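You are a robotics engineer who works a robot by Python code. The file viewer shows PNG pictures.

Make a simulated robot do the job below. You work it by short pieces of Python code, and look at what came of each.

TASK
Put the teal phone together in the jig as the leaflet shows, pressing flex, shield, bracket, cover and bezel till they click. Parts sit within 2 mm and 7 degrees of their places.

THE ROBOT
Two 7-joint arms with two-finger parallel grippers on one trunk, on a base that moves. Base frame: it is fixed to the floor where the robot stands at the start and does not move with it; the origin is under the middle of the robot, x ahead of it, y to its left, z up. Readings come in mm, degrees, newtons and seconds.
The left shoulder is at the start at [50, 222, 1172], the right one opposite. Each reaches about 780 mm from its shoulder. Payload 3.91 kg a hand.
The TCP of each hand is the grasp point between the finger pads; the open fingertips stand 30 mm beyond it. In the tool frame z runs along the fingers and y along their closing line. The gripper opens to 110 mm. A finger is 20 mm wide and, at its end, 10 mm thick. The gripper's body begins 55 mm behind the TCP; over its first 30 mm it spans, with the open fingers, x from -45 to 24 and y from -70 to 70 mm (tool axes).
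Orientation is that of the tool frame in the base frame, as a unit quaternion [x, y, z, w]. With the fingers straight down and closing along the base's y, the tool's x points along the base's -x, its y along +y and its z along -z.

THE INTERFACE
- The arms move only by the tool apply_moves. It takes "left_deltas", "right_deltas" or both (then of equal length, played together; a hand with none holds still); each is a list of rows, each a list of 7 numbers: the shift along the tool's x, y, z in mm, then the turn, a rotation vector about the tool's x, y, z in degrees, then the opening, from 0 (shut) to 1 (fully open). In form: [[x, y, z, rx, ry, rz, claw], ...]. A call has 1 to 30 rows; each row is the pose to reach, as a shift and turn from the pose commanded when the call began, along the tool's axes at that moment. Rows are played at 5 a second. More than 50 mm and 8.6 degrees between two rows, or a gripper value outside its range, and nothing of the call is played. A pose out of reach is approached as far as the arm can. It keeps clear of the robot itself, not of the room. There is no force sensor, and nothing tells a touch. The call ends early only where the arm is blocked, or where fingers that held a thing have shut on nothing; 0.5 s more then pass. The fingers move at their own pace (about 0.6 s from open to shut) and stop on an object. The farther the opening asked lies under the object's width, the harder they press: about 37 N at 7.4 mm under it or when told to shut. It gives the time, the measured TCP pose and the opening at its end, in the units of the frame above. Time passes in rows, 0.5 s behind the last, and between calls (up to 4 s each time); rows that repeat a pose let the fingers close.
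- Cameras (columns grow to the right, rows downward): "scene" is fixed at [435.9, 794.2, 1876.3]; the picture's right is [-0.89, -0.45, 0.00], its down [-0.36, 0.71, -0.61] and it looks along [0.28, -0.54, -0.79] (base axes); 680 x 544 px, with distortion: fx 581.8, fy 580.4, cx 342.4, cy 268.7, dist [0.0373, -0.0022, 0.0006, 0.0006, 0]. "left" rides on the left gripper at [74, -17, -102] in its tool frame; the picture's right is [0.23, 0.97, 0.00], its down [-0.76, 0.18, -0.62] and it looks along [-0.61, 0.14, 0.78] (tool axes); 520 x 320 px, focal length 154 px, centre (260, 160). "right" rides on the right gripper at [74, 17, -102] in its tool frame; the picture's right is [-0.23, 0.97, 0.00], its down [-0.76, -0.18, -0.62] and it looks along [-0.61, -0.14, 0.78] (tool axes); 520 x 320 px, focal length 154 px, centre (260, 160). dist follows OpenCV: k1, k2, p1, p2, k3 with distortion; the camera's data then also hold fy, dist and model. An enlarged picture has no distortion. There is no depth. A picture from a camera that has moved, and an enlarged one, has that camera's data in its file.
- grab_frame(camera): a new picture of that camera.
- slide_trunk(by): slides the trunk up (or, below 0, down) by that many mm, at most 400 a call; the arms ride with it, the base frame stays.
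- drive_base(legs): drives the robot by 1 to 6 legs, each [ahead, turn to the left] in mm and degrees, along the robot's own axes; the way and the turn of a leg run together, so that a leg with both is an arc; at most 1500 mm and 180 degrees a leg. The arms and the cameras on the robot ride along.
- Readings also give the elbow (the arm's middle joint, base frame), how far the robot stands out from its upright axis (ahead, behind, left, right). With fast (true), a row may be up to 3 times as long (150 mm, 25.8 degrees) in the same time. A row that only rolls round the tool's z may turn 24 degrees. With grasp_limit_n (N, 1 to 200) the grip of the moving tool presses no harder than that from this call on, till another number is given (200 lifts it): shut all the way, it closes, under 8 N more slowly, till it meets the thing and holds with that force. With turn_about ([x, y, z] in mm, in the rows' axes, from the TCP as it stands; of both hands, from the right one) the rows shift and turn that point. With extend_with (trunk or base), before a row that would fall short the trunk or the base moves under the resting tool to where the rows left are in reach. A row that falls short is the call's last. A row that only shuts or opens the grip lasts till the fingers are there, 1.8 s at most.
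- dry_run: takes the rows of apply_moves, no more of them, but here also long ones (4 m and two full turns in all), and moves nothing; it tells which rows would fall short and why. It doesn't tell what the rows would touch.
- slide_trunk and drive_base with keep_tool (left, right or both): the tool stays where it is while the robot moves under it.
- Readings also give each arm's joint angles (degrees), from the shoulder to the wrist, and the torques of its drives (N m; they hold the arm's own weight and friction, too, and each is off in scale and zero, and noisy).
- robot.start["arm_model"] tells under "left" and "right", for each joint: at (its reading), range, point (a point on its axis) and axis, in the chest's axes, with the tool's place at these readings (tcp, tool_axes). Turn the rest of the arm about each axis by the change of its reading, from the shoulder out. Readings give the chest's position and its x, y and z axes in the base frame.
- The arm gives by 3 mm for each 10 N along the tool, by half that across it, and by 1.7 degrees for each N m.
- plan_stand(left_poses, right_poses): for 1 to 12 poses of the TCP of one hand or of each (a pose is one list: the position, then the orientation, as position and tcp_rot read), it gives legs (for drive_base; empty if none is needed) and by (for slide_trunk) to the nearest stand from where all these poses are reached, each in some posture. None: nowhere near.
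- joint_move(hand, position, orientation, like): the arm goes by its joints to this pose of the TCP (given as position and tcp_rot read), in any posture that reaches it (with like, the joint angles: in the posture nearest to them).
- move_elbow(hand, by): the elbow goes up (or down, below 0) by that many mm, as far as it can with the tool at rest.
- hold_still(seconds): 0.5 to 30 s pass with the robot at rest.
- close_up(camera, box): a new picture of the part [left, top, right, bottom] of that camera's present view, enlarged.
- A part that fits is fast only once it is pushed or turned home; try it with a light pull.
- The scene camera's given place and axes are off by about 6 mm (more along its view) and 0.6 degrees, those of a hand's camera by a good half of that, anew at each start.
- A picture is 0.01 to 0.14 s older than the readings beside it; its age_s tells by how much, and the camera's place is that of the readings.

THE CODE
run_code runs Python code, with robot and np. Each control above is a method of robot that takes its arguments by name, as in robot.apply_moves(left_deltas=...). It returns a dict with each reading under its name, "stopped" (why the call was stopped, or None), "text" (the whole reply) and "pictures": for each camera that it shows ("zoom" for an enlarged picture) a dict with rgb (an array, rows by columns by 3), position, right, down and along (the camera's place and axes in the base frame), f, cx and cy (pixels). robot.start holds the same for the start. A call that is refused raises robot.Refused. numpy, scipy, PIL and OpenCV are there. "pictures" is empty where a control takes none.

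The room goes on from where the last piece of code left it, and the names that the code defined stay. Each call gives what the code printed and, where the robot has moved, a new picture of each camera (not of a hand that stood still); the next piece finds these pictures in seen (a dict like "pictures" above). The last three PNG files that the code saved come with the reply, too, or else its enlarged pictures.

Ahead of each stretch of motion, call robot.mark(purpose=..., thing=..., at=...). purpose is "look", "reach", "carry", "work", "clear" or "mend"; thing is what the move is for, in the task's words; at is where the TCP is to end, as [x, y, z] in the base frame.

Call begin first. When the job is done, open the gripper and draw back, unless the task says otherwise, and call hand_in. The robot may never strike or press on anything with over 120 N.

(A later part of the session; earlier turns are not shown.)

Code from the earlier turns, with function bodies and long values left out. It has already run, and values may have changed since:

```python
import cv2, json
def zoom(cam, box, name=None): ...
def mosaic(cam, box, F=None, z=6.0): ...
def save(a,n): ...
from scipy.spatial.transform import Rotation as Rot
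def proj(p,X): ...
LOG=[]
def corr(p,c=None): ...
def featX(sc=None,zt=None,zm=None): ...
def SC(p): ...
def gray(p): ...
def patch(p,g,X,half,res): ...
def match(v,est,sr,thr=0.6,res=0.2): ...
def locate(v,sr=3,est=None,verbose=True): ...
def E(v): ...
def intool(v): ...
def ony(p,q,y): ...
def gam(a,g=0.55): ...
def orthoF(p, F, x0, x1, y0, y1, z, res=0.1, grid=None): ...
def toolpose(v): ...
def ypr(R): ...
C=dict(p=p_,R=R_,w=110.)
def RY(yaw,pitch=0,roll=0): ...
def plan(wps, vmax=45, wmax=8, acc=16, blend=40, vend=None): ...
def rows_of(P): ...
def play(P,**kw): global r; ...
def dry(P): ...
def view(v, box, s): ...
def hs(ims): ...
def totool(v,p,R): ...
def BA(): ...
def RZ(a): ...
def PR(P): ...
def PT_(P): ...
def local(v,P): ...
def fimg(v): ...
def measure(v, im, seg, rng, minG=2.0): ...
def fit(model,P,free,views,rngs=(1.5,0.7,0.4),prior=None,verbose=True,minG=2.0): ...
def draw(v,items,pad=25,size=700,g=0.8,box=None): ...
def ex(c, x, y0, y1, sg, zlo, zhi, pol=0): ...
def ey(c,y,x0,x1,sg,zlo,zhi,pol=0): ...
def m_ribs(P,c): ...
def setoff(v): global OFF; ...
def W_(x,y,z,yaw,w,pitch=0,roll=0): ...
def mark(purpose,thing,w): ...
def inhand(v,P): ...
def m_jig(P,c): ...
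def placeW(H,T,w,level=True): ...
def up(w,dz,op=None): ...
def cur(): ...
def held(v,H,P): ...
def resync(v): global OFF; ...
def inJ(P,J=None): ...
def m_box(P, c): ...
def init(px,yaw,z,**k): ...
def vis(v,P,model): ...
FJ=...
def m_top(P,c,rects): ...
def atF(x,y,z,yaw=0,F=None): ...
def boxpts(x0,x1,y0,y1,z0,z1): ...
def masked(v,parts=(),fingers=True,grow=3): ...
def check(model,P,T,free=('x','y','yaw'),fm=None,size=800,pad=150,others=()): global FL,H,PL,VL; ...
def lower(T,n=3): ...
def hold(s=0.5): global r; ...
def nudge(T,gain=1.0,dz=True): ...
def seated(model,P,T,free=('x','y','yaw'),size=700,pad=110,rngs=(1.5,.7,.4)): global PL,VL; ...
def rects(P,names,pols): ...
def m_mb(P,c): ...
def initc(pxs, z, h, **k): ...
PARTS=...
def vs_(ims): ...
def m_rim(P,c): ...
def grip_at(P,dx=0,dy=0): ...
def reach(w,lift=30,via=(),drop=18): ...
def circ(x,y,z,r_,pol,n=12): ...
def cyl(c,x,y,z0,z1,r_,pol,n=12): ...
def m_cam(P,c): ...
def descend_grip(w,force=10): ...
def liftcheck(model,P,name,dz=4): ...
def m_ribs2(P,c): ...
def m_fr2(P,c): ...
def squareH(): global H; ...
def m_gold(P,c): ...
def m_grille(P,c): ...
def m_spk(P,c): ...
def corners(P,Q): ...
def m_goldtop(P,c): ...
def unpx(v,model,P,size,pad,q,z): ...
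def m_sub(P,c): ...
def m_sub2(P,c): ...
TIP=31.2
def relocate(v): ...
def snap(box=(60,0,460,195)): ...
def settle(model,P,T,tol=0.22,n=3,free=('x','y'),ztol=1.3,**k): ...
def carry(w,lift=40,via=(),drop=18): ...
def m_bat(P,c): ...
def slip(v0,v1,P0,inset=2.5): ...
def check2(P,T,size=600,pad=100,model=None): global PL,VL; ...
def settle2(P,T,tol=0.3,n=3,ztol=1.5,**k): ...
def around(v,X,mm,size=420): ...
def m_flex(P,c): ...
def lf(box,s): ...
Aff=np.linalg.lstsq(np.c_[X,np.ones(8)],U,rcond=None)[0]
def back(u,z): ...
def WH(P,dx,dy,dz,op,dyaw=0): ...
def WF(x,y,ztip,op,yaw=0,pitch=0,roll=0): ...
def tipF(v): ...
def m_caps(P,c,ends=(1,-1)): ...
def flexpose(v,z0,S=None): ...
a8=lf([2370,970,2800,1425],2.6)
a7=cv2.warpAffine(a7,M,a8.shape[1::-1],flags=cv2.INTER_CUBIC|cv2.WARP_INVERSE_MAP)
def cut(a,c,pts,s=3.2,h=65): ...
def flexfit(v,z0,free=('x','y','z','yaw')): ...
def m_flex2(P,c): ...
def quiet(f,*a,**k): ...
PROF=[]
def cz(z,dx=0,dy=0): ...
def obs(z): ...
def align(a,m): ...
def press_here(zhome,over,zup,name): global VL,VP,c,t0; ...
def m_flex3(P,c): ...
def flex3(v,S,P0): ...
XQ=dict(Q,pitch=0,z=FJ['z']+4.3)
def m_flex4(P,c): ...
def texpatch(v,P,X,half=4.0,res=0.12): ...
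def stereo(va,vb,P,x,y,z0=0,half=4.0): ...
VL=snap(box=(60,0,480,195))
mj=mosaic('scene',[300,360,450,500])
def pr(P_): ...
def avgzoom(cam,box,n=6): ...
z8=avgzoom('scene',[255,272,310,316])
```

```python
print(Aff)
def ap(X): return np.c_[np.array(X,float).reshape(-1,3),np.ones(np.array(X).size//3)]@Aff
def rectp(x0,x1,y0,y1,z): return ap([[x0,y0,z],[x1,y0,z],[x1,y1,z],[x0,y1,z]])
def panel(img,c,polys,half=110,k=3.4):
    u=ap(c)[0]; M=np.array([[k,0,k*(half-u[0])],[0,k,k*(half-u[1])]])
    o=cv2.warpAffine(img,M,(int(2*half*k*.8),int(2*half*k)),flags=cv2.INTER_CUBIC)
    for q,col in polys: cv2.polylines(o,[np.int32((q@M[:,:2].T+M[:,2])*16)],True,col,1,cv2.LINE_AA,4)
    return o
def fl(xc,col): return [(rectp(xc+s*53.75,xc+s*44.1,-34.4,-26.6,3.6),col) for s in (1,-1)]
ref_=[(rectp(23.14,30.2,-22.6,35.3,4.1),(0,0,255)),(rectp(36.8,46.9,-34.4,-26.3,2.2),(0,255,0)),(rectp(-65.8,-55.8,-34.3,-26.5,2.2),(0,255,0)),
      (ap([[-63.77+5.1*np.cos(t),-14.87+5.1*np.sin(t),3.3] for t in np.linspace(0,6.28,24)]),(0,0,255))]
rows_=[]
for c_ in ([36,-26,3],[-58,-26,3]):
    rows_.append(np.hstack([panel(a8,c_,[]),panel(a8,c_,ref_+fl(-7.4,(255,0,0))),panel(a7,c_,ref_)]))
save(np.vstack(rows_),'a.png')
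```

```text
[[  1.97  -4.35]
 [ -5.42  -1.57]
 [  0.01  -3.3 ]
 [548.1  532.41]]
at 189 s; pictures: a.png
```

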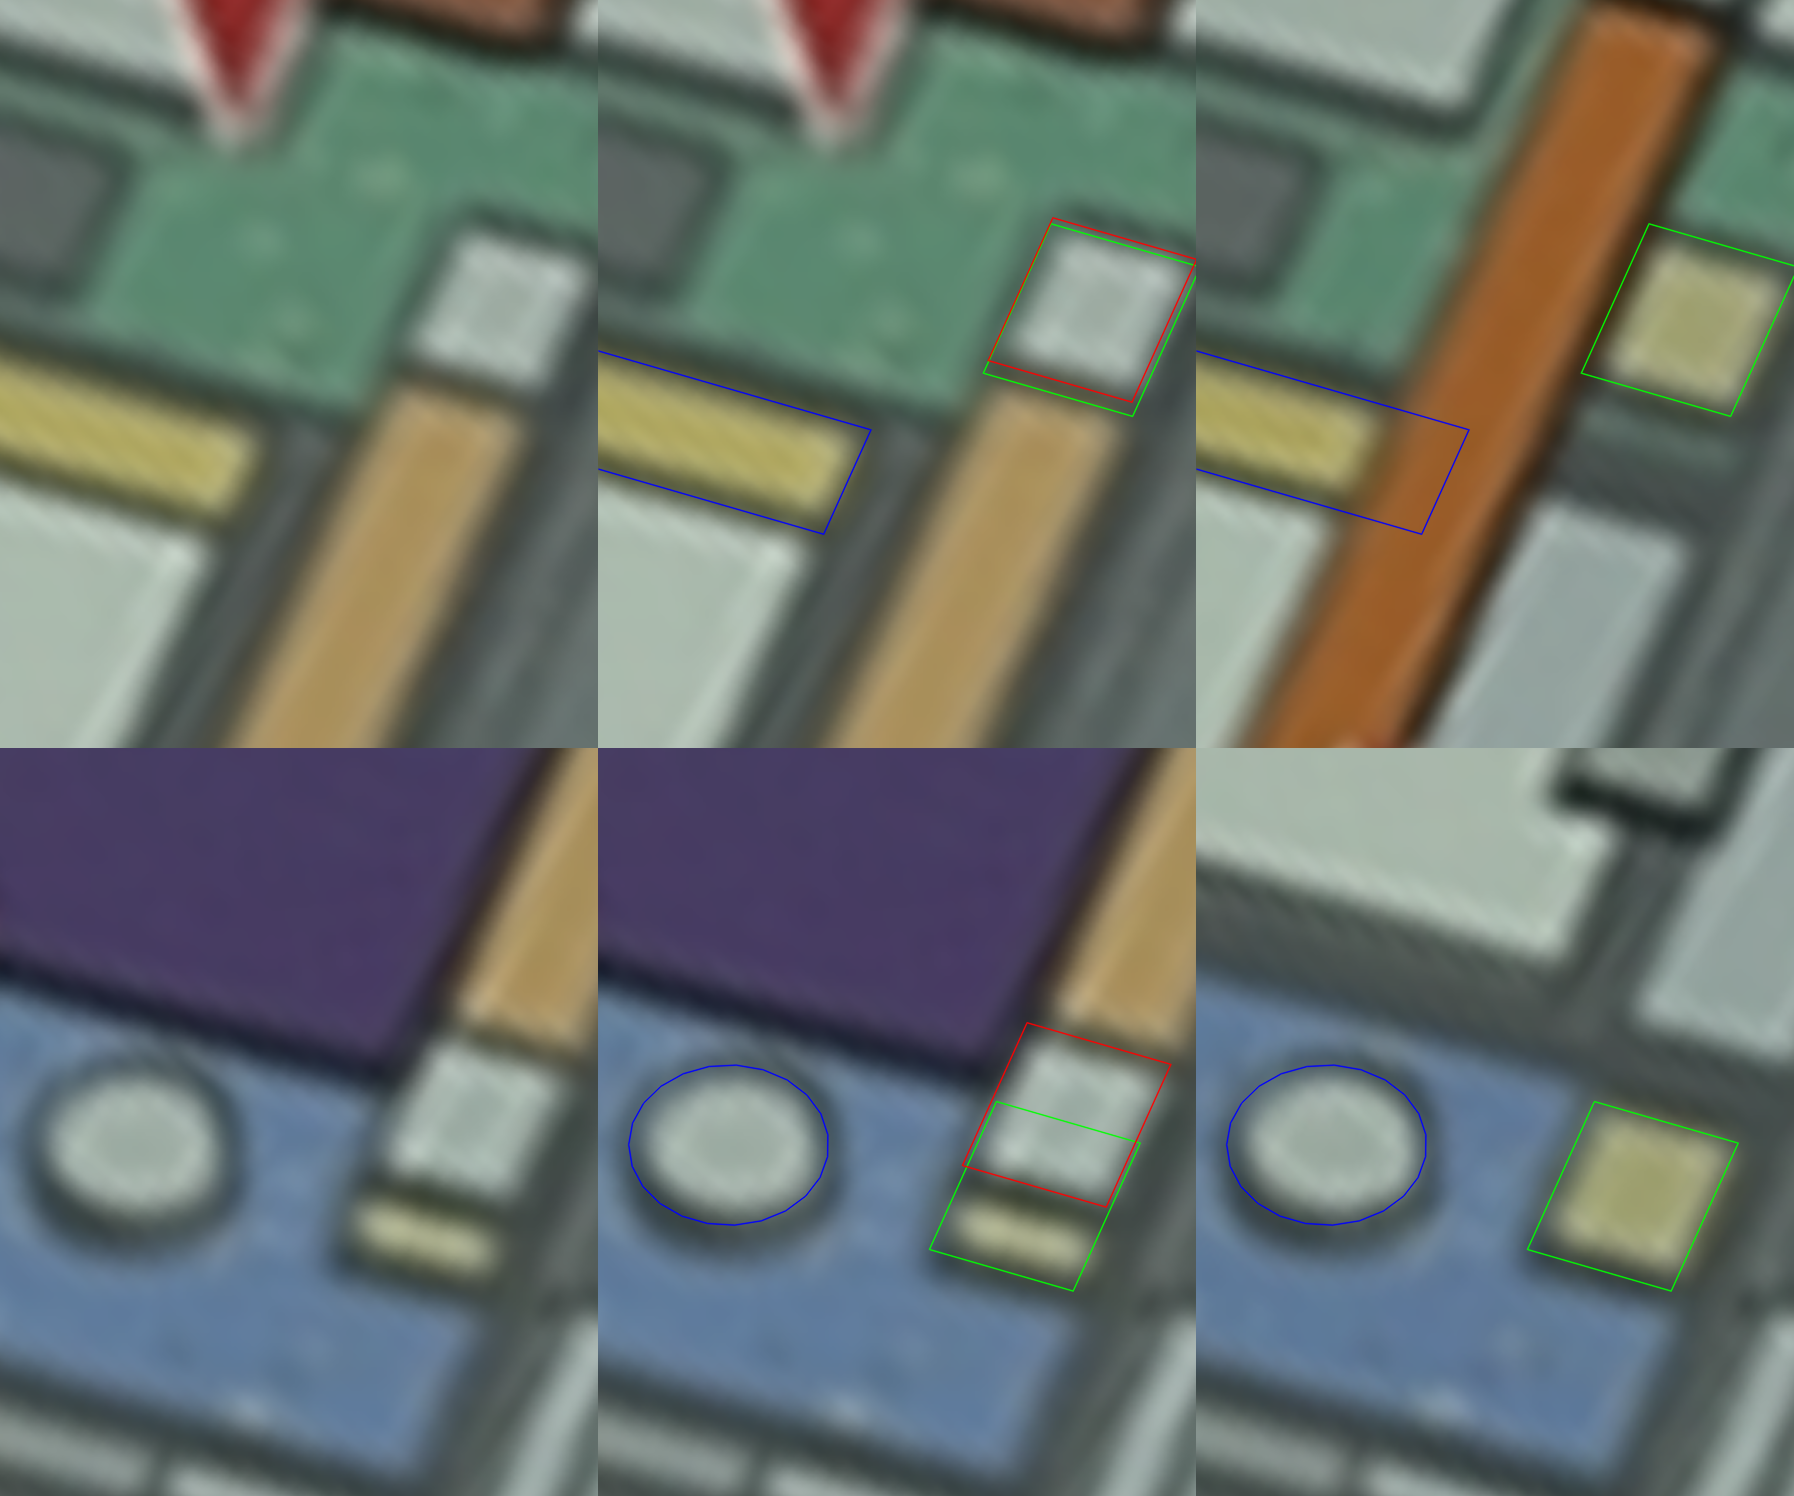

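```python
zz=avgzoom('scene',[358,386,388,410],8); print(zz['rgb'].shape,zz['f'])
save(cv2.resize(zz['rgb'],None,fx=1.8,fy=1.8,interpolation=cv2.INTER_CUBIC),'a.png')
zl=avgzoom('left',[248,112,300,144],8)
save(cv2.resize(zl['rgb'],None,fx=2.4,fy=2.4,interpolation=cv2.INTER_CUBIC),'b.png')
print([ (k,type(v_).__name__) for k,v_ in PROF[0].items()])
for v_ in PROF: print(tipF(v_), v_['C'] if not isinstance(v_['C'],dict) else v_['C']['p'], v_['r']['left_joint torques'], v_['r']['left_gripper_width'])
```

```text
(545, 680, 3) 9201.2
[('position', 'ndarray'), ('right', 'ndarray'), ('down', 'ndarray'), ('along', 'ndarray'), ('f', 'float'), ('cx', 'float64'), ('cy', 'float64'), ('age_s', 'float'), ('rgb', 'ndarray'), ('cam', 'str'), ('tiles', 'list'), ('r', 'dict'), ('C', 'dict'), ('g', 'ndarray'), ('m', 'ndarray'), ('R', 'ndarray'), ('t', 'ndarray')]
[ -7.21 -24.55   5.66] [563.4  404.63 964.11] [-3.92, -2.02, 7.71, 1.12, -0.06, 0.06, -0.07] 91.1
[ -6.8  -25.01   4.71] [563.4  404.63 963.41] [-3.84, -3.23, 7.56, 1.49, -0.07, 0.04, 0.0] 91.1
[ -6.63 -25.24   3.81] [563.4  404.63 962.71] [-3.9, -2.74, 7.62, 1.25, -0.06, 0.06, -0.03] 91.1
[ -6.59 -25.2    3.52] [563.4  404.63 961.91] [-4.12, -2.76, 6.9, 1.08, 0.04, -0.01, -0.02] 91.1
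[ -6.64 -25.25   3.53] [563.4  404.63 960.91] [-4.41, -3.05, 5.44, 1.17, 0.1, 0.11, -0.02] 91.1
[ -6.68 -25.37   3.33] [563.4  404.63 956.71] [-4.4, -1.17, 2.3, 1.98, 0.53, -0.13, 0.04] 91.1
[ -6.7  -25.39   3.12] [563.4  404.63 951.71] [-4.05, -1.44, -1.96, 0.46, 0.02, 0.1, -0.02] 91.1
[ -6.73 -25.42   2.87] [563.4  404.63 945.71] [-4.67, -1.18, -6.84, 0.82, 0.48, 0.08, 0.0] 91.1
at 189 s; pictures: a.png, b.png
```

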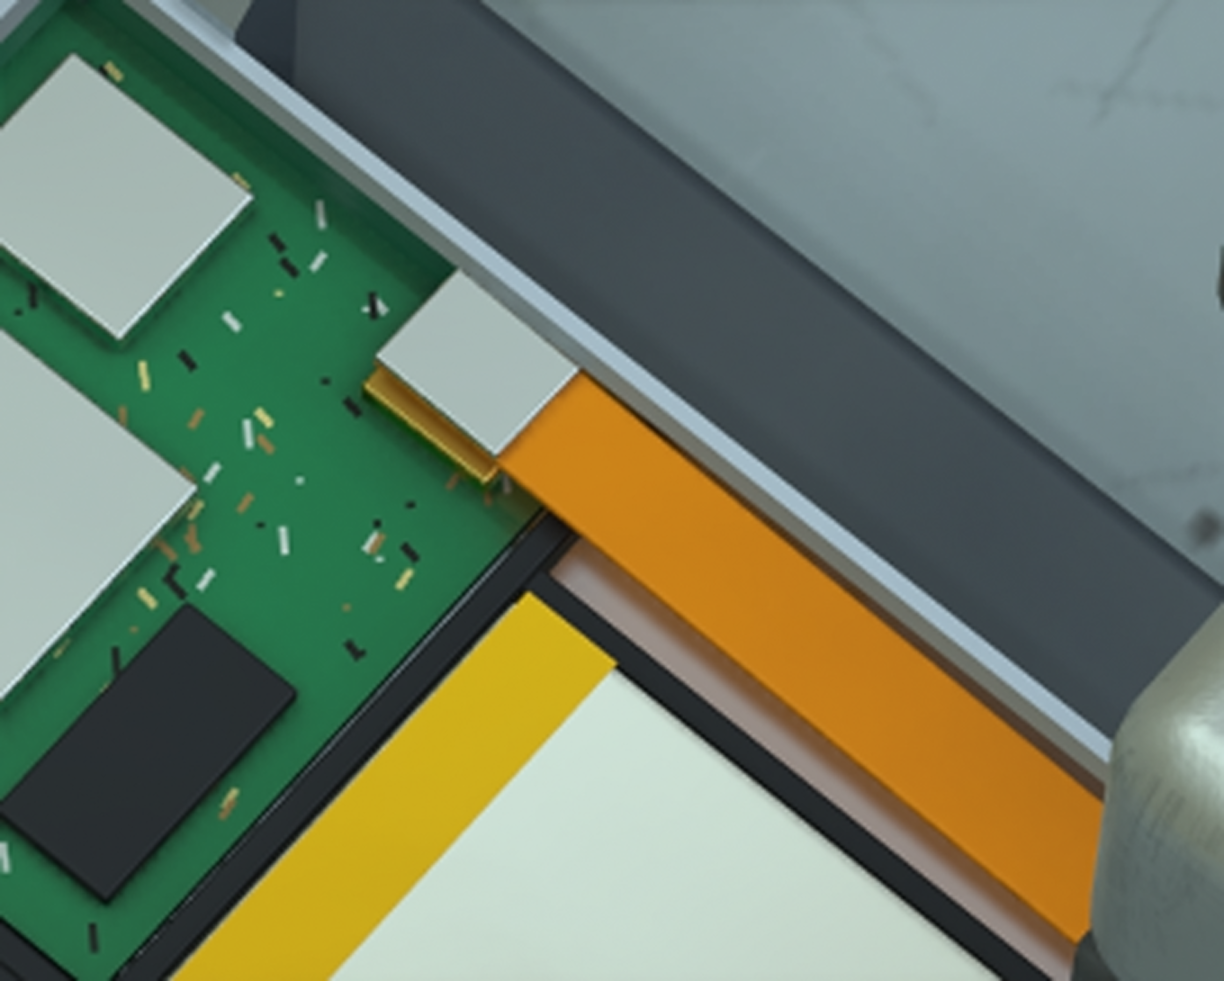

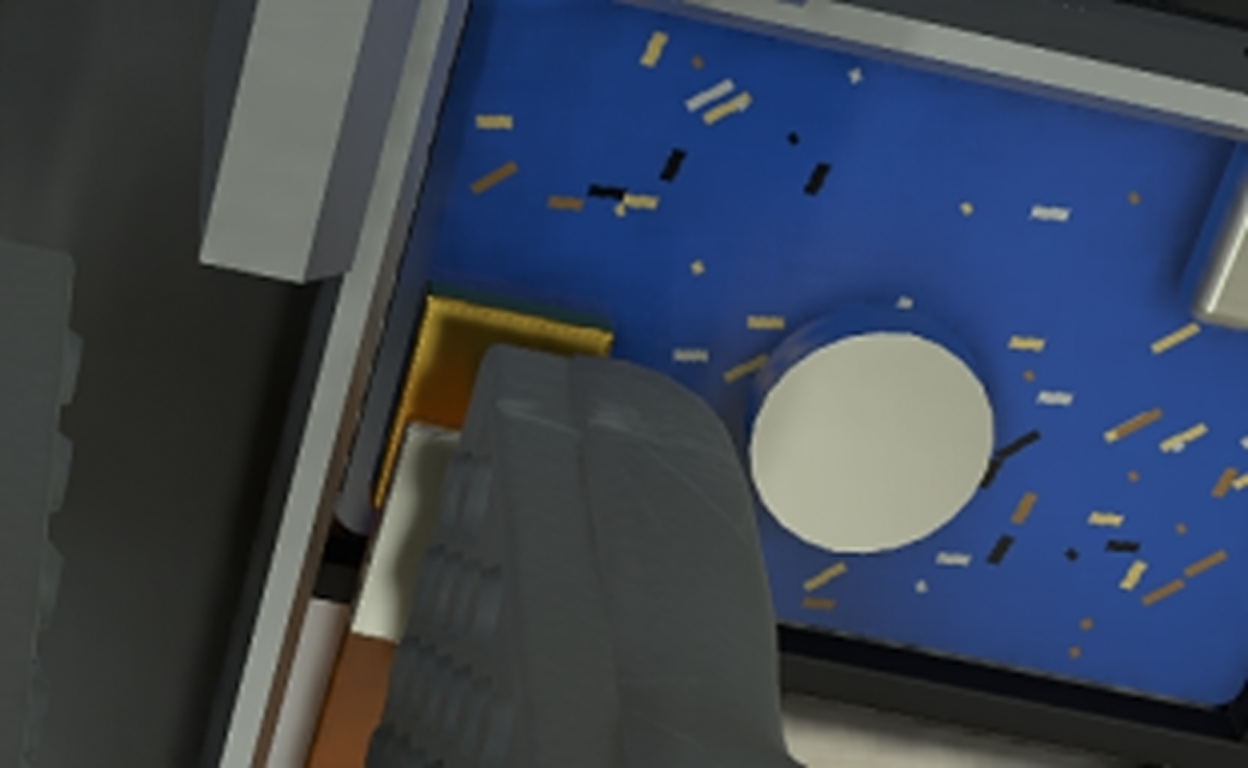

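```python
def orthoP(v,x0,x1,y0,y1,z,s=11):
    xs=np.arange(x0,x1,1/s); ys=np.arange(y1,y0,-1/s); X,Y=np.meshgrid(xs,ys)
    Pw=np.stack([X,Y,np.full_like(X,z)],-1).reshape(-1,3)@PR(FJ).T+PT_(FJ)
    u=proj(E(v),Pw).reshape(*X.shape,2).astype(np.float32)
    im=cv2.remap(v['rgb'],u[...,0],u[...,1],cv2.INTER_CUBIC)
    def rect(a,b,c,d,col): cv2.rectangle(im,(int((a-x0)*s),int((y1-d)*s)),(int((b-x0)*s),int((y1-c)*s)),col,1)
    return im,rect
ims=[]
for v_,z_ in [(PROF[0],4.5),(PROF[0],3.0),(PROF[3],3.0),(PROF[7],2.4),(mj,4.5)]:
    im,rect=orthoP(v_,-72,56,-42,-18,z_,13); rect(-7.4-53.75,-7.4+53.75,-34.4,-26.6,(0,255,255)); ims.append(im)
save(np.vstack(ims),'a.png')
```

```text
at 189 s; pictures: a.png
```

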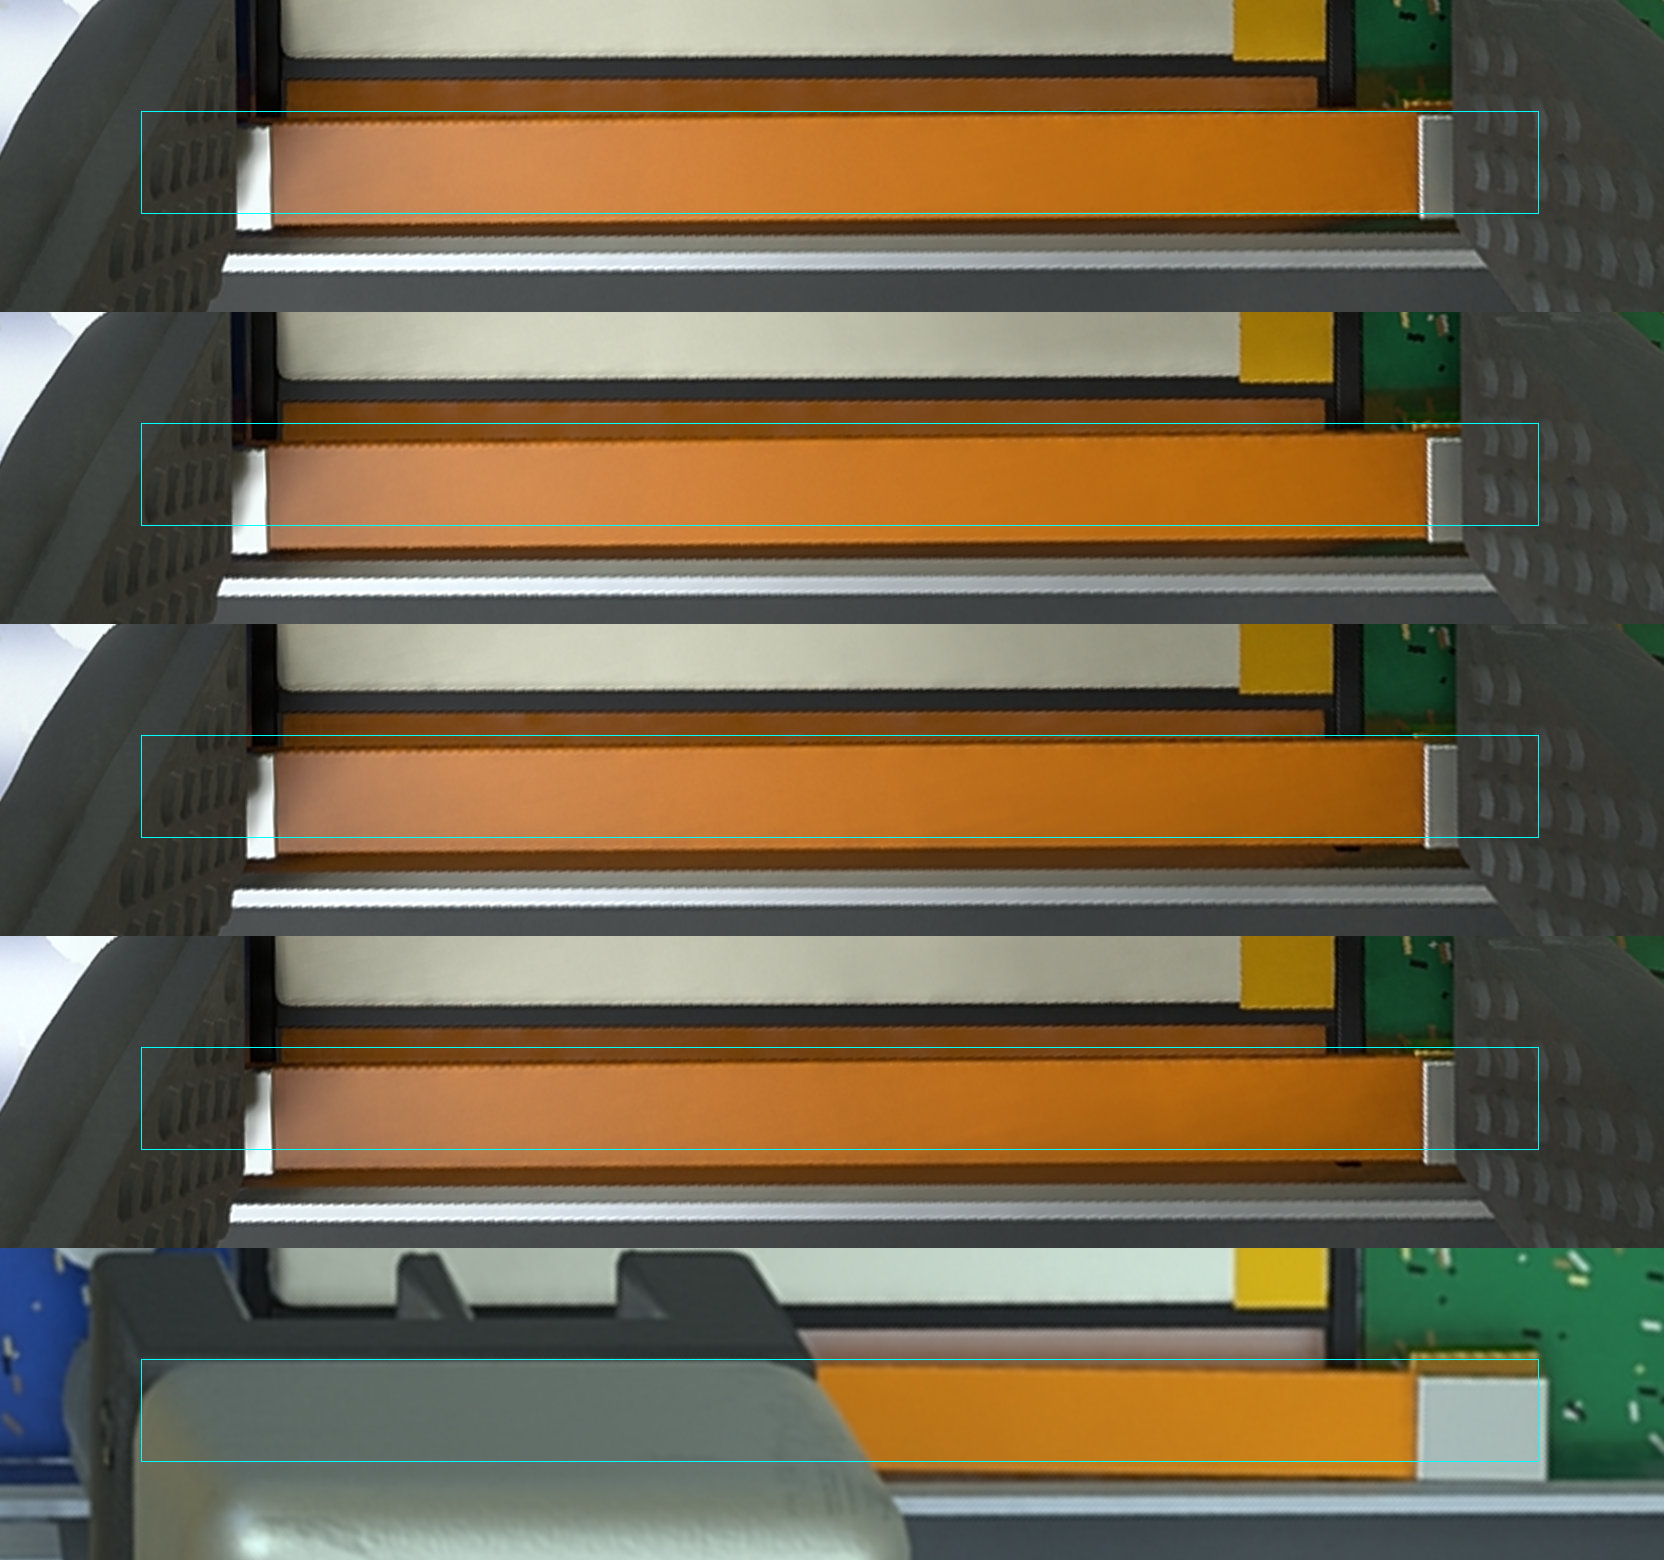

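```python
setoff(VL); print(C['w'])
w=WF(-7.0,-42.0,6.6,C['w']); mark('mend','flex',w)
play(plan([up(w,1.6),w],acc=10,vend=4,blend=10))
VL=snap(box=(60,0,480,195)); print(tipF(VL)); setoff(VL)
def m_fl(P,c):
    S=[ey(c,s*P['b'],-42,42,s,-.7,0,[-1,-.7,0]) for s in (1,-1)]
    return S+m_caps(P,c)
def relflex(v,z,P0=None,ends=(-1,)):
    global FQ
    e=masked(v); FQ=fit(m_rim,FJ,['x','y','yaw'],[e],rngs=(.8,.5,.3))
    P0=dict(P0 or XQ); P0['z']=FJ['z']+z
    Q=fit(lambda P,c:[ey(c,s*P['b'],-42,40,s,-.7,0,[-1,-.7,0]) for s in (1,-1)]+m_caps(P,c,(1,)),P0,['x','y','yaw'],[e],rngs=(1.2,.6,.4))
    print('frame',inJ(FQ,FJ)[[0,1,3]],'flex in FJ',inJ(Q,FJ)[:4],'flex in frame',inJ(Q,FQ)[:4]); return Q
Q=relflex(VL,4.5)
S6=mosaic('scene',[300,360,450,500])
save(draw(E(VL),[(m_fl,Q),(m_rim,FQ)],size=1100,pad=30),'a.png'); save(S6['rgb'],'b.png')
```

```text
14.0
rows 6 cmd [560.54 387.69 965.36] -14.75 | read [561.8, 388.0, 965.7] [-14.59   0.23  -0.03] w 14.9 q [92.9, 134.2, -92.9, 95.4, 87.8, -89.5, -14.3] tq [-3.82, -0.83, 7.91, 1.37, -0.08, 0.0, 0.0] chest [101.0, -70.2, 1170.7]
n 91 seen tool [560.46 387.47 965.62] [-14.63   0.02  -0.08]  minus cmd [-0.08 -0.22  0.27] [ 0.12 -0.05 -0.11]
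[ -5.89 -42.49   6.98]
fit n=[29] med=0.20 out=0 | x=576.85(0.02) y=426.88(0.02) yaw=-14.53(0.03)
fit n=[26] med=0.08 out=0 | x=562.12(0.02) y=398.84(0.02) yaw=164.60(0.04)
frame [-0.02 -0.16  0.15] flex in FJ [ -7.16 -31.02   4.5  179.29] flex in frame [ -7.23 -30.84   4.5  179.14]
at 191 s; pictures: scene, left, a.png, b.png
```

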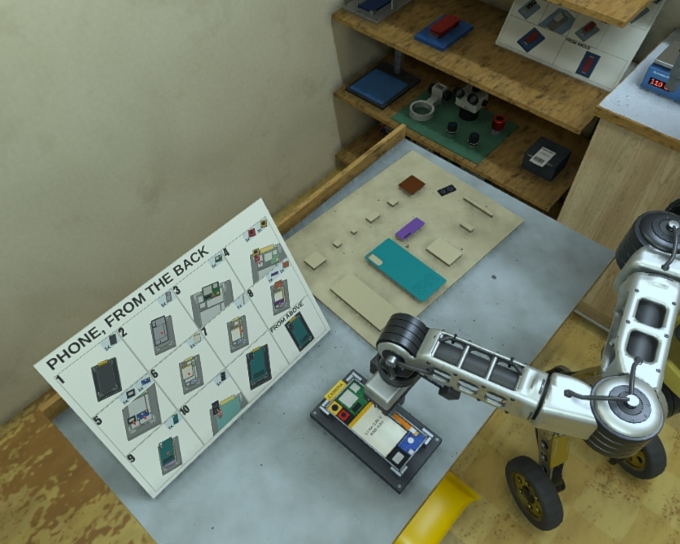

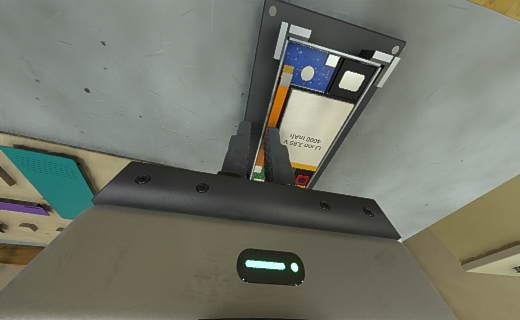

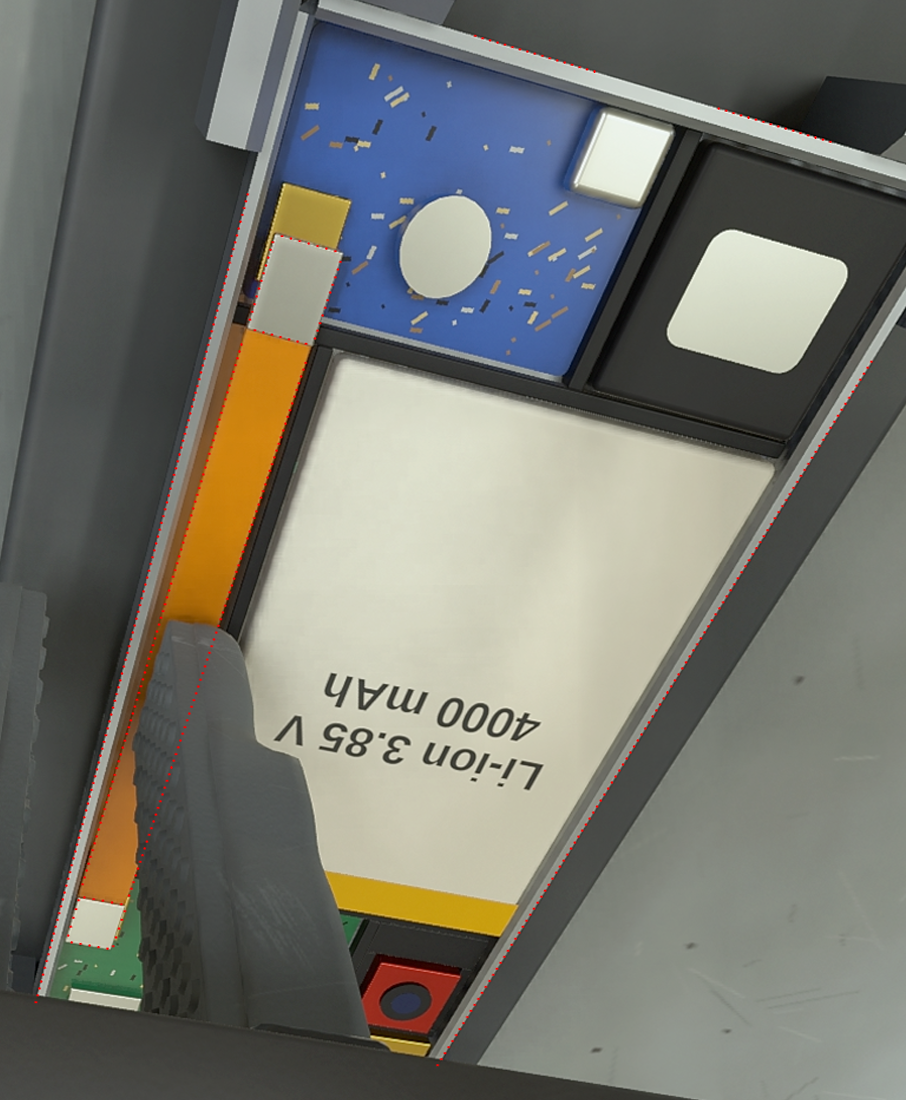

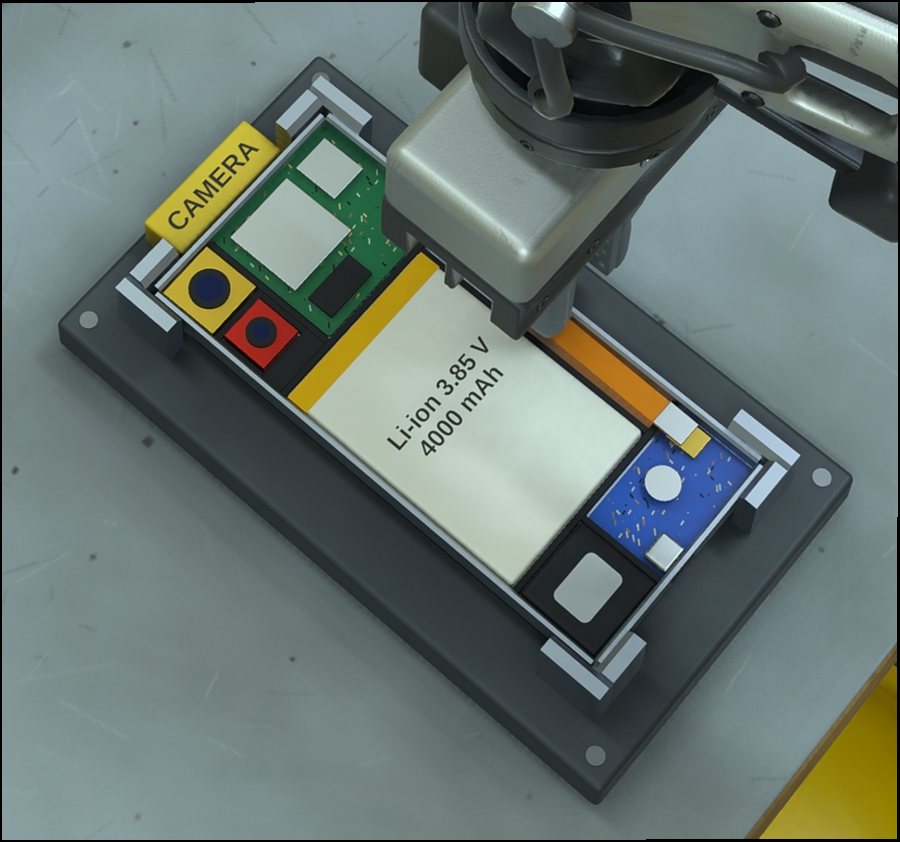

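```python
t0=tipF(VL); c=cur(); mark('work','flex',cz(2.6,0,.6))
play([cz(5.6,0,.2),cz(4.4,0,.3),cz(3.4,0,.5),cz(2.6,0,.6)])
VP=snap(box=(60,0,480,195)); print(tipF(VP)); Q=relflex(VP,3.0,Q)
S7=mosaic('scene',[300,360,450,500])
def m_fl2(P,c):
    if c[2]>500: return [ey(c,s*P['b'],22,42,s,-.7,0,[-1,-.7,0]) for s in (1,-1)]+m_caps(P,c,(1,))
    return [ey(c,s*P['b'],-42,42,s,-.7,0,[-1,-.7,0]) for s in (1,-1)]+m_caps(P,c)
def flex5(v,S,P0):
    Q=fit(m_fl2,P0,['x','y','z','yaw','pitch'],[masked(v),E(S)],rngs=(1.2,.6,.4))
    print('flex',inJ(Q,FJ),'ends',[inJ(dict(Q,**dict(zip('xyz',PT_(Q)+PR(Q)@[s*49,0,0]))),FJ)[:3] for s in (1,-1)]); return Q
Qa=flex5(VL,S6,dict(Q,z=FJ['z']+4.2)); Qb=flex5(VP,S7,Q)
save(draw(E(VP),[(m_fl,Qb),(m_rim,FQ)],size=1100,pad=30),'a.png')
```

```text
rows 4 cmd [560.69 388.27 960.98] -14.75 | read [561.4, 388.0, 963.5] [-14.59   0.13   0.1 ] w 15.0 q [93.1, 134.1, -93.7, 95.1, 87.6, -88.8, -14.4] tq [-3.9, -2.56, 7.21, 1.52, 0.07, 0.07, -0.01] chest [100.9, -70.3, 1170.8]
n 85 seen tool [561.04 388.29 961.66] [-14.62  -0.05  -0.05]  minus cmd [0.35 0.01 0.68] [ 0.12 -0.11 -0.07]
[ -5.5  -41.53   3.02]
fit n=[28] med=0.20 out=0 | x=576.86(0.01) y=426.88(0.02) yaw=-14.52(0.03)
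fit n=[26] med=0.16 out=0 | x=562.68(0.02) y=399.20(0.02) yaw=164.74(0.04)
frame [-0.01 -0.16  0.16] flex in FJ [ -6.7  -30.53   3.   179.42] flex in frame [ -6.78 -30.35   3.   179.26]
fit n=[30, 10] med=0.15 out=0 | x=562.09(0.03) y=398.80(0.02) z=932.11(0.08) yaw=164.56(0.04) pitch=0.07(0.10)
flex [ -7.18 -31.07   4.67 179.24   0.07   0.  ] ends [array([-56.17, -30.42,   4.61]), array([ 41.82, -31.72,   4.73])]
fit n=[30, 10] med=0.20 out=1 | x=562.62(0.03) y=399.13(0.03) z=930.82(0.09) yaw=164.69(0.04) pitch=0.07(0.11)
flex [ -6.75 -30.62   3.38 179.38   0.07   0.  ] ends [array([-55.74, -30.09,   3.31]), array([ 42.25, -31.15,   3.44])]
at 192 s; pictures: scene, left, a.png
```

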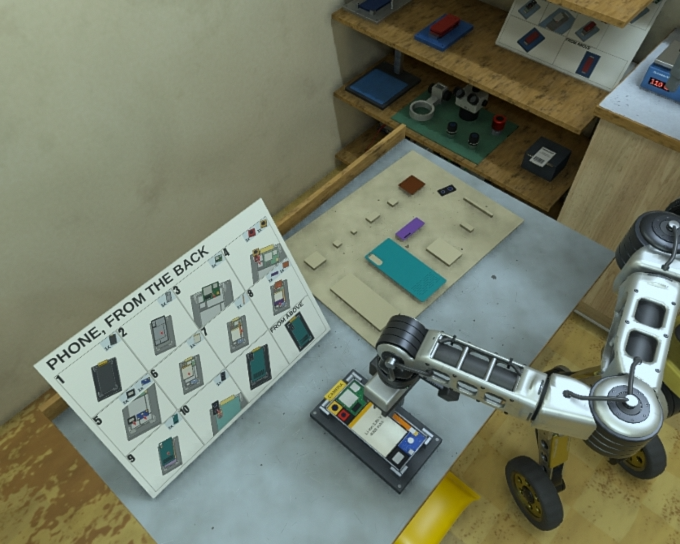

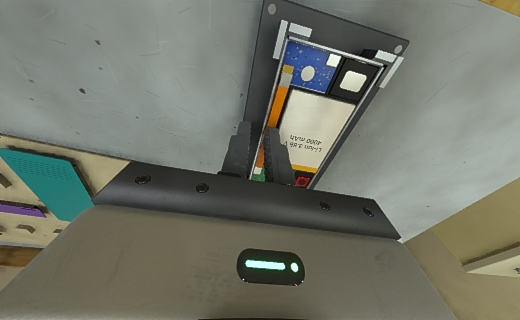

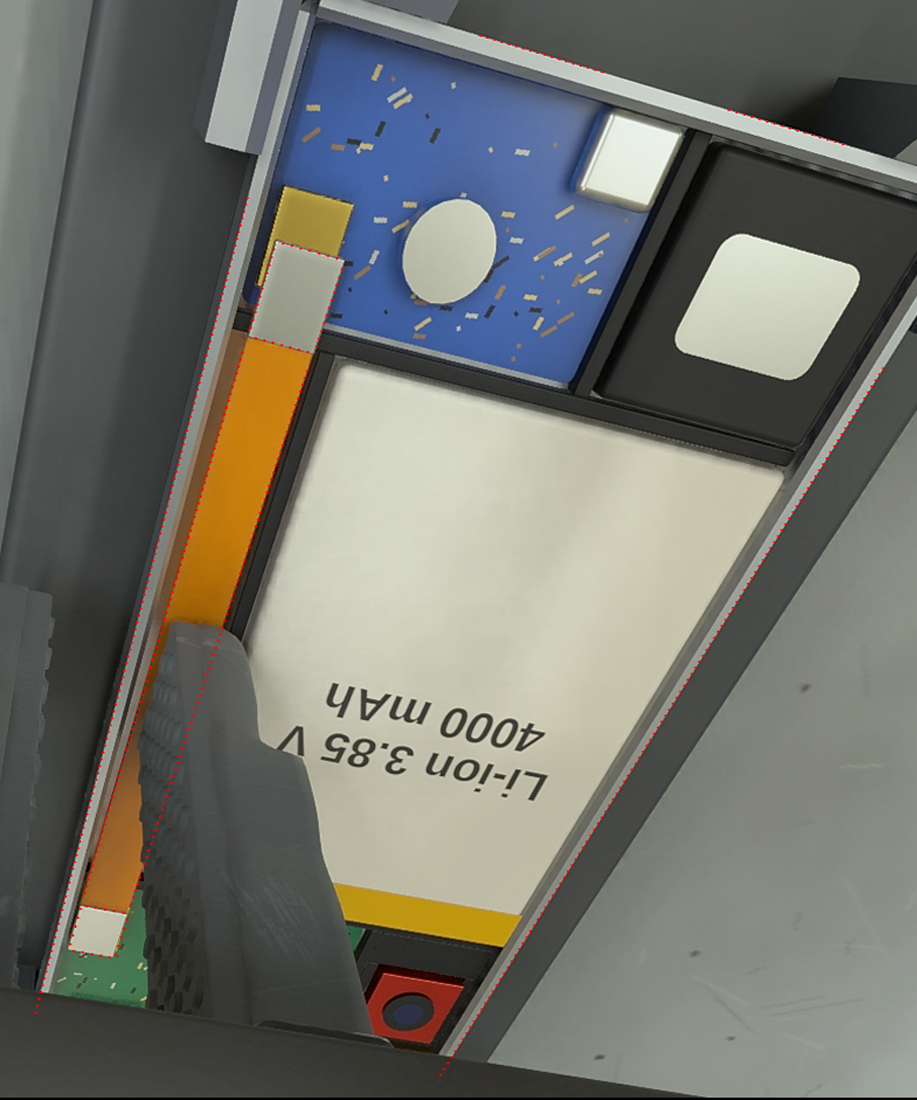

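```python
def cz2(z,dx,dy,dyaw=0):
    w=cz(z,dx,dy); w[3]+=dyaw; return w
play([cz2(3.0,-.6,.6,.3),cz2(2.7,-1.1,.6,.6)])
VP=snap(box=(60,0,480,195)); print(tipF(VP)); Q=relflex(VP,3.2,Q)
```

```text
rows 2 cmd [559.62 388.55 961.08] -14.15 | read [559.0, 386.9, 962.5] [-14.02   0.     0.  ] w 14.9 q [93.0, 134.6, -93.6, 95.6, 87.6, -88.8, -13.8] tq [-4.63, -1.04, 7.81, 1.37, -0.01, -0.01, 0.0] chest [100.9, -70.3, 1170.8]
n 86 seen tool [559.04 387.94 961.85] [-14.11  -0.09  -0.01]  minus cmd [-0.58 -0.61  0.78] [ 0.03 -0.16 -0.03]
[ -7.32 -42.35   3.21]
fit n=[28] med=0.19 out=0 | x=576.86(0.02) y=426.88(0.02) yaw=-14.53(0.03)
fit n=[24] med=0.14 out=0 | x=561.17(0.02) y=398.96(0.02) yaw=164.70(0.03)
frame [-0.   -0.16  0.16] flex in FJ [ -8.11 -31.15   3.2  179.38] flex in frame [ -8.19 -30.97   3.2  179.22]
at 192 s; pictures: scene, 3126_zoom.png, 3127_zoom.png, 3128_zoom.png
```

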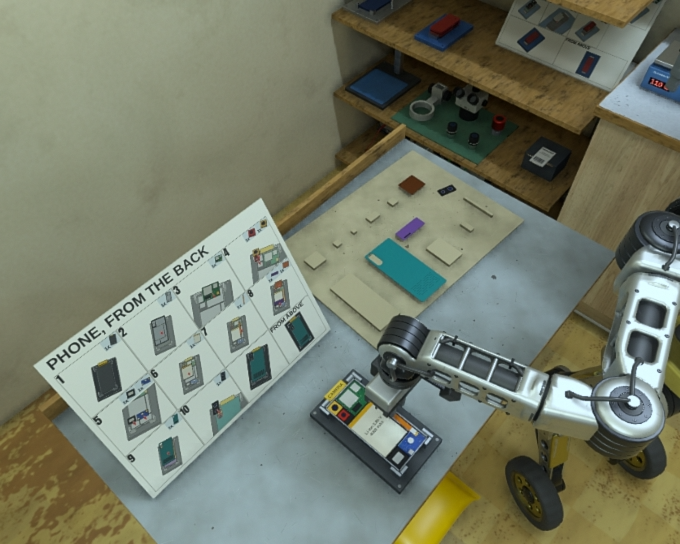

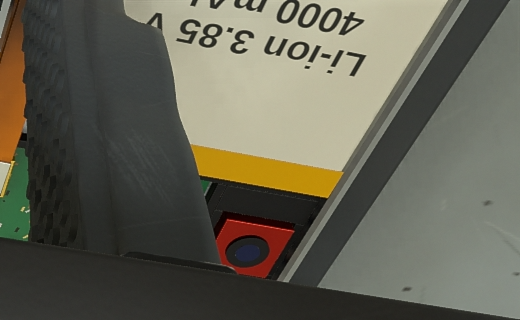

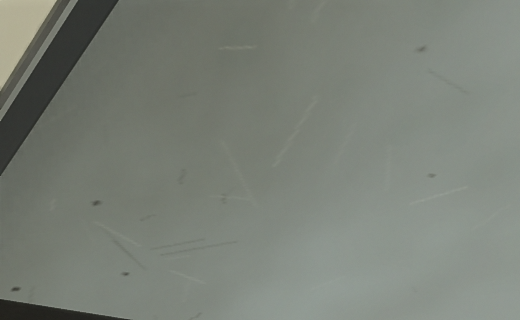

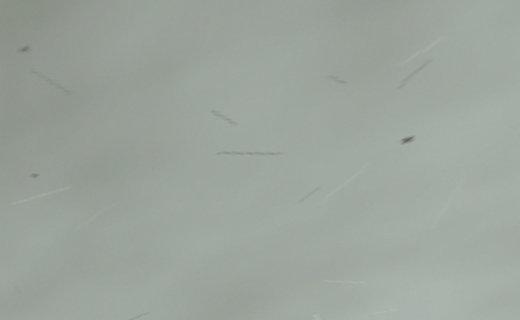

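```python
play([cz2(1.8,-.8,.9,.6)])
VP=snap(box=(60,0,480,195)); print(tipF(VP)); Q=relflex(VP,3.2,Q)
save(draw(E(VP),[(m_fl,Q),(m_rim,FQ)],size=500,pad=30),'a.png')
```

```text
rows 1 cmd [559.99 388.76 960.18] -14.15 | read [558.9, 386.9, 962.2] [-14.02   0.     0.  ] w 14.9 q [93.0, 134.6, -93.6, 95.6, 87.6, -88.7, -13.8] tq [-3.97, -1.55, 6.76, 1.07, -0.04, -0.03, -0.03] chest [100.9, -70.4, 1170.8]
n 87 seen tool [559.03 387.95 961.56] [-14.11  -0.1    0.01]  minus cmd [-0.96 -0.81  1.39] [ 0.03 -0.16 -0.01]
[ -7.33 -42.33   2.92]
fit n=[28] med=0.19 out=0 | x=576.87(0.02) y=426.87(0.02) yaw=-14.52(0.03)
fit n=[24] med=0.14 out=0 | x=561.12(0.02) y=398.94(0.02) yaw=164.68(0.03)
frame [ 0.01 -0.17  0.16] flex in FJ [ -8.15 -31.17   3.2  179.36] flex in frame [ -8.24 -30.98   3.2  179.2 ]
at 193 s; pictures: scene, a.png
```

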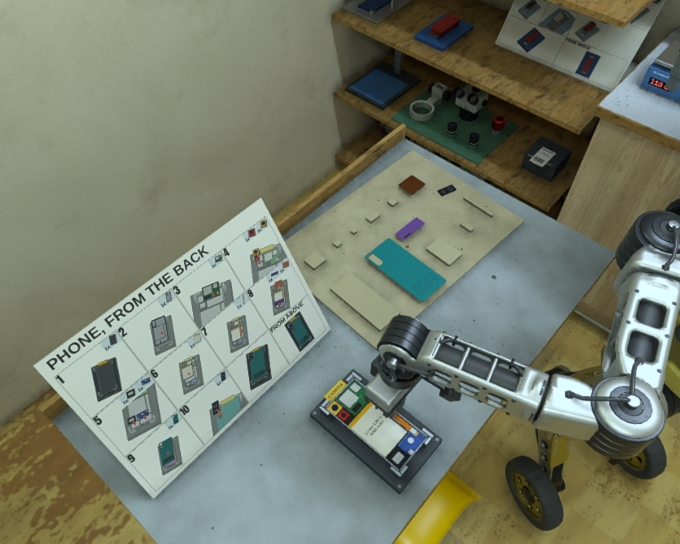

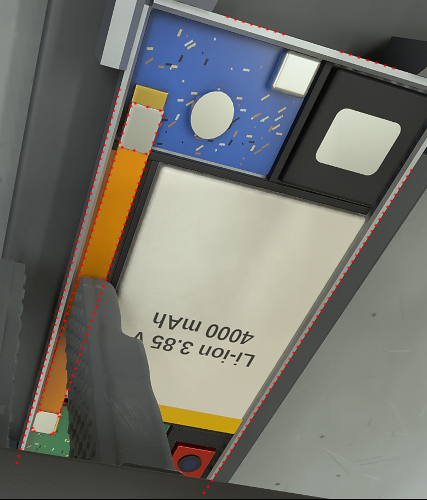

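```python
play([cz2(1.8,0.0,1.3,.6)])
VP=snap(box=(60,0,480,195)); print(tipF(VP)); Q=relflex(VP,3.2,Q)
save(draw(E(VP),[(m_fl,Q),(m_rim,FQ)],size=500,pad=30),'a.png')
```

```text
rows 1 cmd [560.87 388.95 960.18] -14.15 | read [559.9, 388.1, 963.1] [-14.02   0.13   0.1 ] w 14.8 q [93.0, 134.4, -93.7, 95.3, 87.6, -88.7, -13.9] tq [-4.37, -2.52, 7.04, 0.74, -0.02, 0.09, -0.08] chest [100.7, -70.5, 1170.8]
n 86 seen tool [559.63 388.23 961.52] [-14.12  -0.06   0.03]  minus cmd [-1.23 -0.72  1.34] [ 0.03 -0.13  0.  ]
[ -6.84 -41.91   2.88]
fit n=[28] med=0.20 out=0 | x=576.87(0.02) y=426.86(0.02) yaw=-14.52(0.03)
fit n=[24] med=0.14 out=0 | x=561.70(0.02) y=399.19(0.02) yaw=164.66(0.04)
frame [ 0.   -0.18  0.16] flex in FJ [ -7.65 -30.79   3.2  179.34] flex in frame [ -7.75 -30.59   3.2  179.18]
at 193 s; pictures: scene, a.png
```

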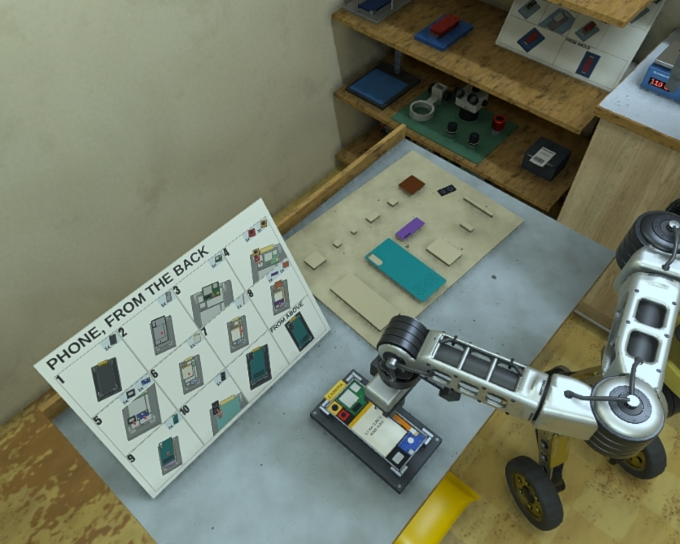

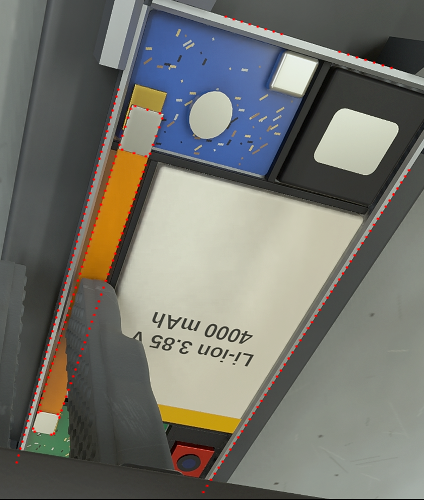

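```python
play([cz2(1.8,.4,1.45,.6),cz2(.3,.4,1.45,.6),cz2(-1.7,.3,1.4,.6),cz2(-3.7,.1,1.3,.6),cz2(-5.5,0,1.2,.6),cz2(-5.5,0,1.2,.6)])
VP=snap(box=(60,0,480,195)); print(tipF(VP)); Q=relflex(VP,3.0,Q); S7=mosaic('scene',[300,360,450,500]); Qb=flex5(VP,S7,Q)
play([cz2(z,-.6,.9,.6) for z in (-3,-.5,1.8,3.6,5.4,7)])
VL=snap(box=(60,0,480,195)); print(tipF(VL)); S6=mosaic('scene',[300,360,450,500]); Qa=flex5(VL,S6,dict(Q,z=FJ['z']+3.8))
save(draw(E(VL),[(m_fl,Qa),(m_rim,FQ)],size=700,pad=30),'a.png')
```

```text
rows 6 cmd [560.84 388.85 952.88] -14.15 | read [561.0, 388.8, 962.6] [-14.01  -0.14   0.71] w 15.1 q [93.0, 134.3, -94.1, 95.4, 87.2, -88.1, -13.7] tq [-4.49, -1.64, 0.46, 1.48, 0.36, 0.15, 0.0] chest [99.2, -70.2, 1172.4]
n 88 seen tool [560.26 388.14 960.9 ] [-14.11  -0.29   0.56]  minus cmd [-0.58 -0.71  8.03] [ 0.03 -0.36  0.53]
[ -6.1  -41.54   2.27]
fit n=[28] med=0.23 out=0 | x=576.95(0.01) y=426.83(0.02) yaw=-14.50(0.03)
fit n=[25] med=0.14 out=0 | x=562.53(0.02) y=399.47(0.02) yaw=164.67(0.04)
frame [ 0.09 -0.19  0.19] flex in FJ [ -6.92 -30.31   3.   179.35] flex in frame [ -7.11 -30.1    3.   179.17]
fit n=[27, 10] med=0.23 out=0 | x=562.50(0.03) y=399.42(0.03) z=930.52(0.09) yaw=164.62(0.05) pitch=-0.02(0.11)
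flex [ -6.93 -30.37   3.08 179.3   -0.02   0.  ] ends [array([-55.93, -29.77,   3.1 ]), array([ 42.06, -30.96,   3.07])]
rows 6 cmd [560.18 388.71 965.38] -14.15 | read [561.0, 389.6, 967.4] [-14.14  -0.11   0.01] w 14.8 q [92.4, 134.3, -92.8, 95.2, 88.1, -89.2, -14.1] tq [-4.53, -0.85, 8.01, 0.75, 0.06, -0.05, -0.06] chest [100.9, -69.7, 1170.7]
n 91 seen tool [560.21 389.17 965.99] [-14.15  -0.09   0.01]  minus cmd [0.02 0.45 0.61] [-0.01 -0.16 -0.01]
[ -6.51 -40.86   7.35]
fit n=[31, 10] med=0.23 out=0 | x=562.60(0.03) y=399.34(0.03) z=932.09(0.09) yaw=164.58(0.04) pitch=0.08(0.11)
flex [ -6.82 -30.42   4.65 179.26   0.08   0.  ] ends [array([-55.82, -29.79,   4.59]), array([ 42.18, -31.05,   4.72])]
at 196 s; pictures: scene, left, a.png
```

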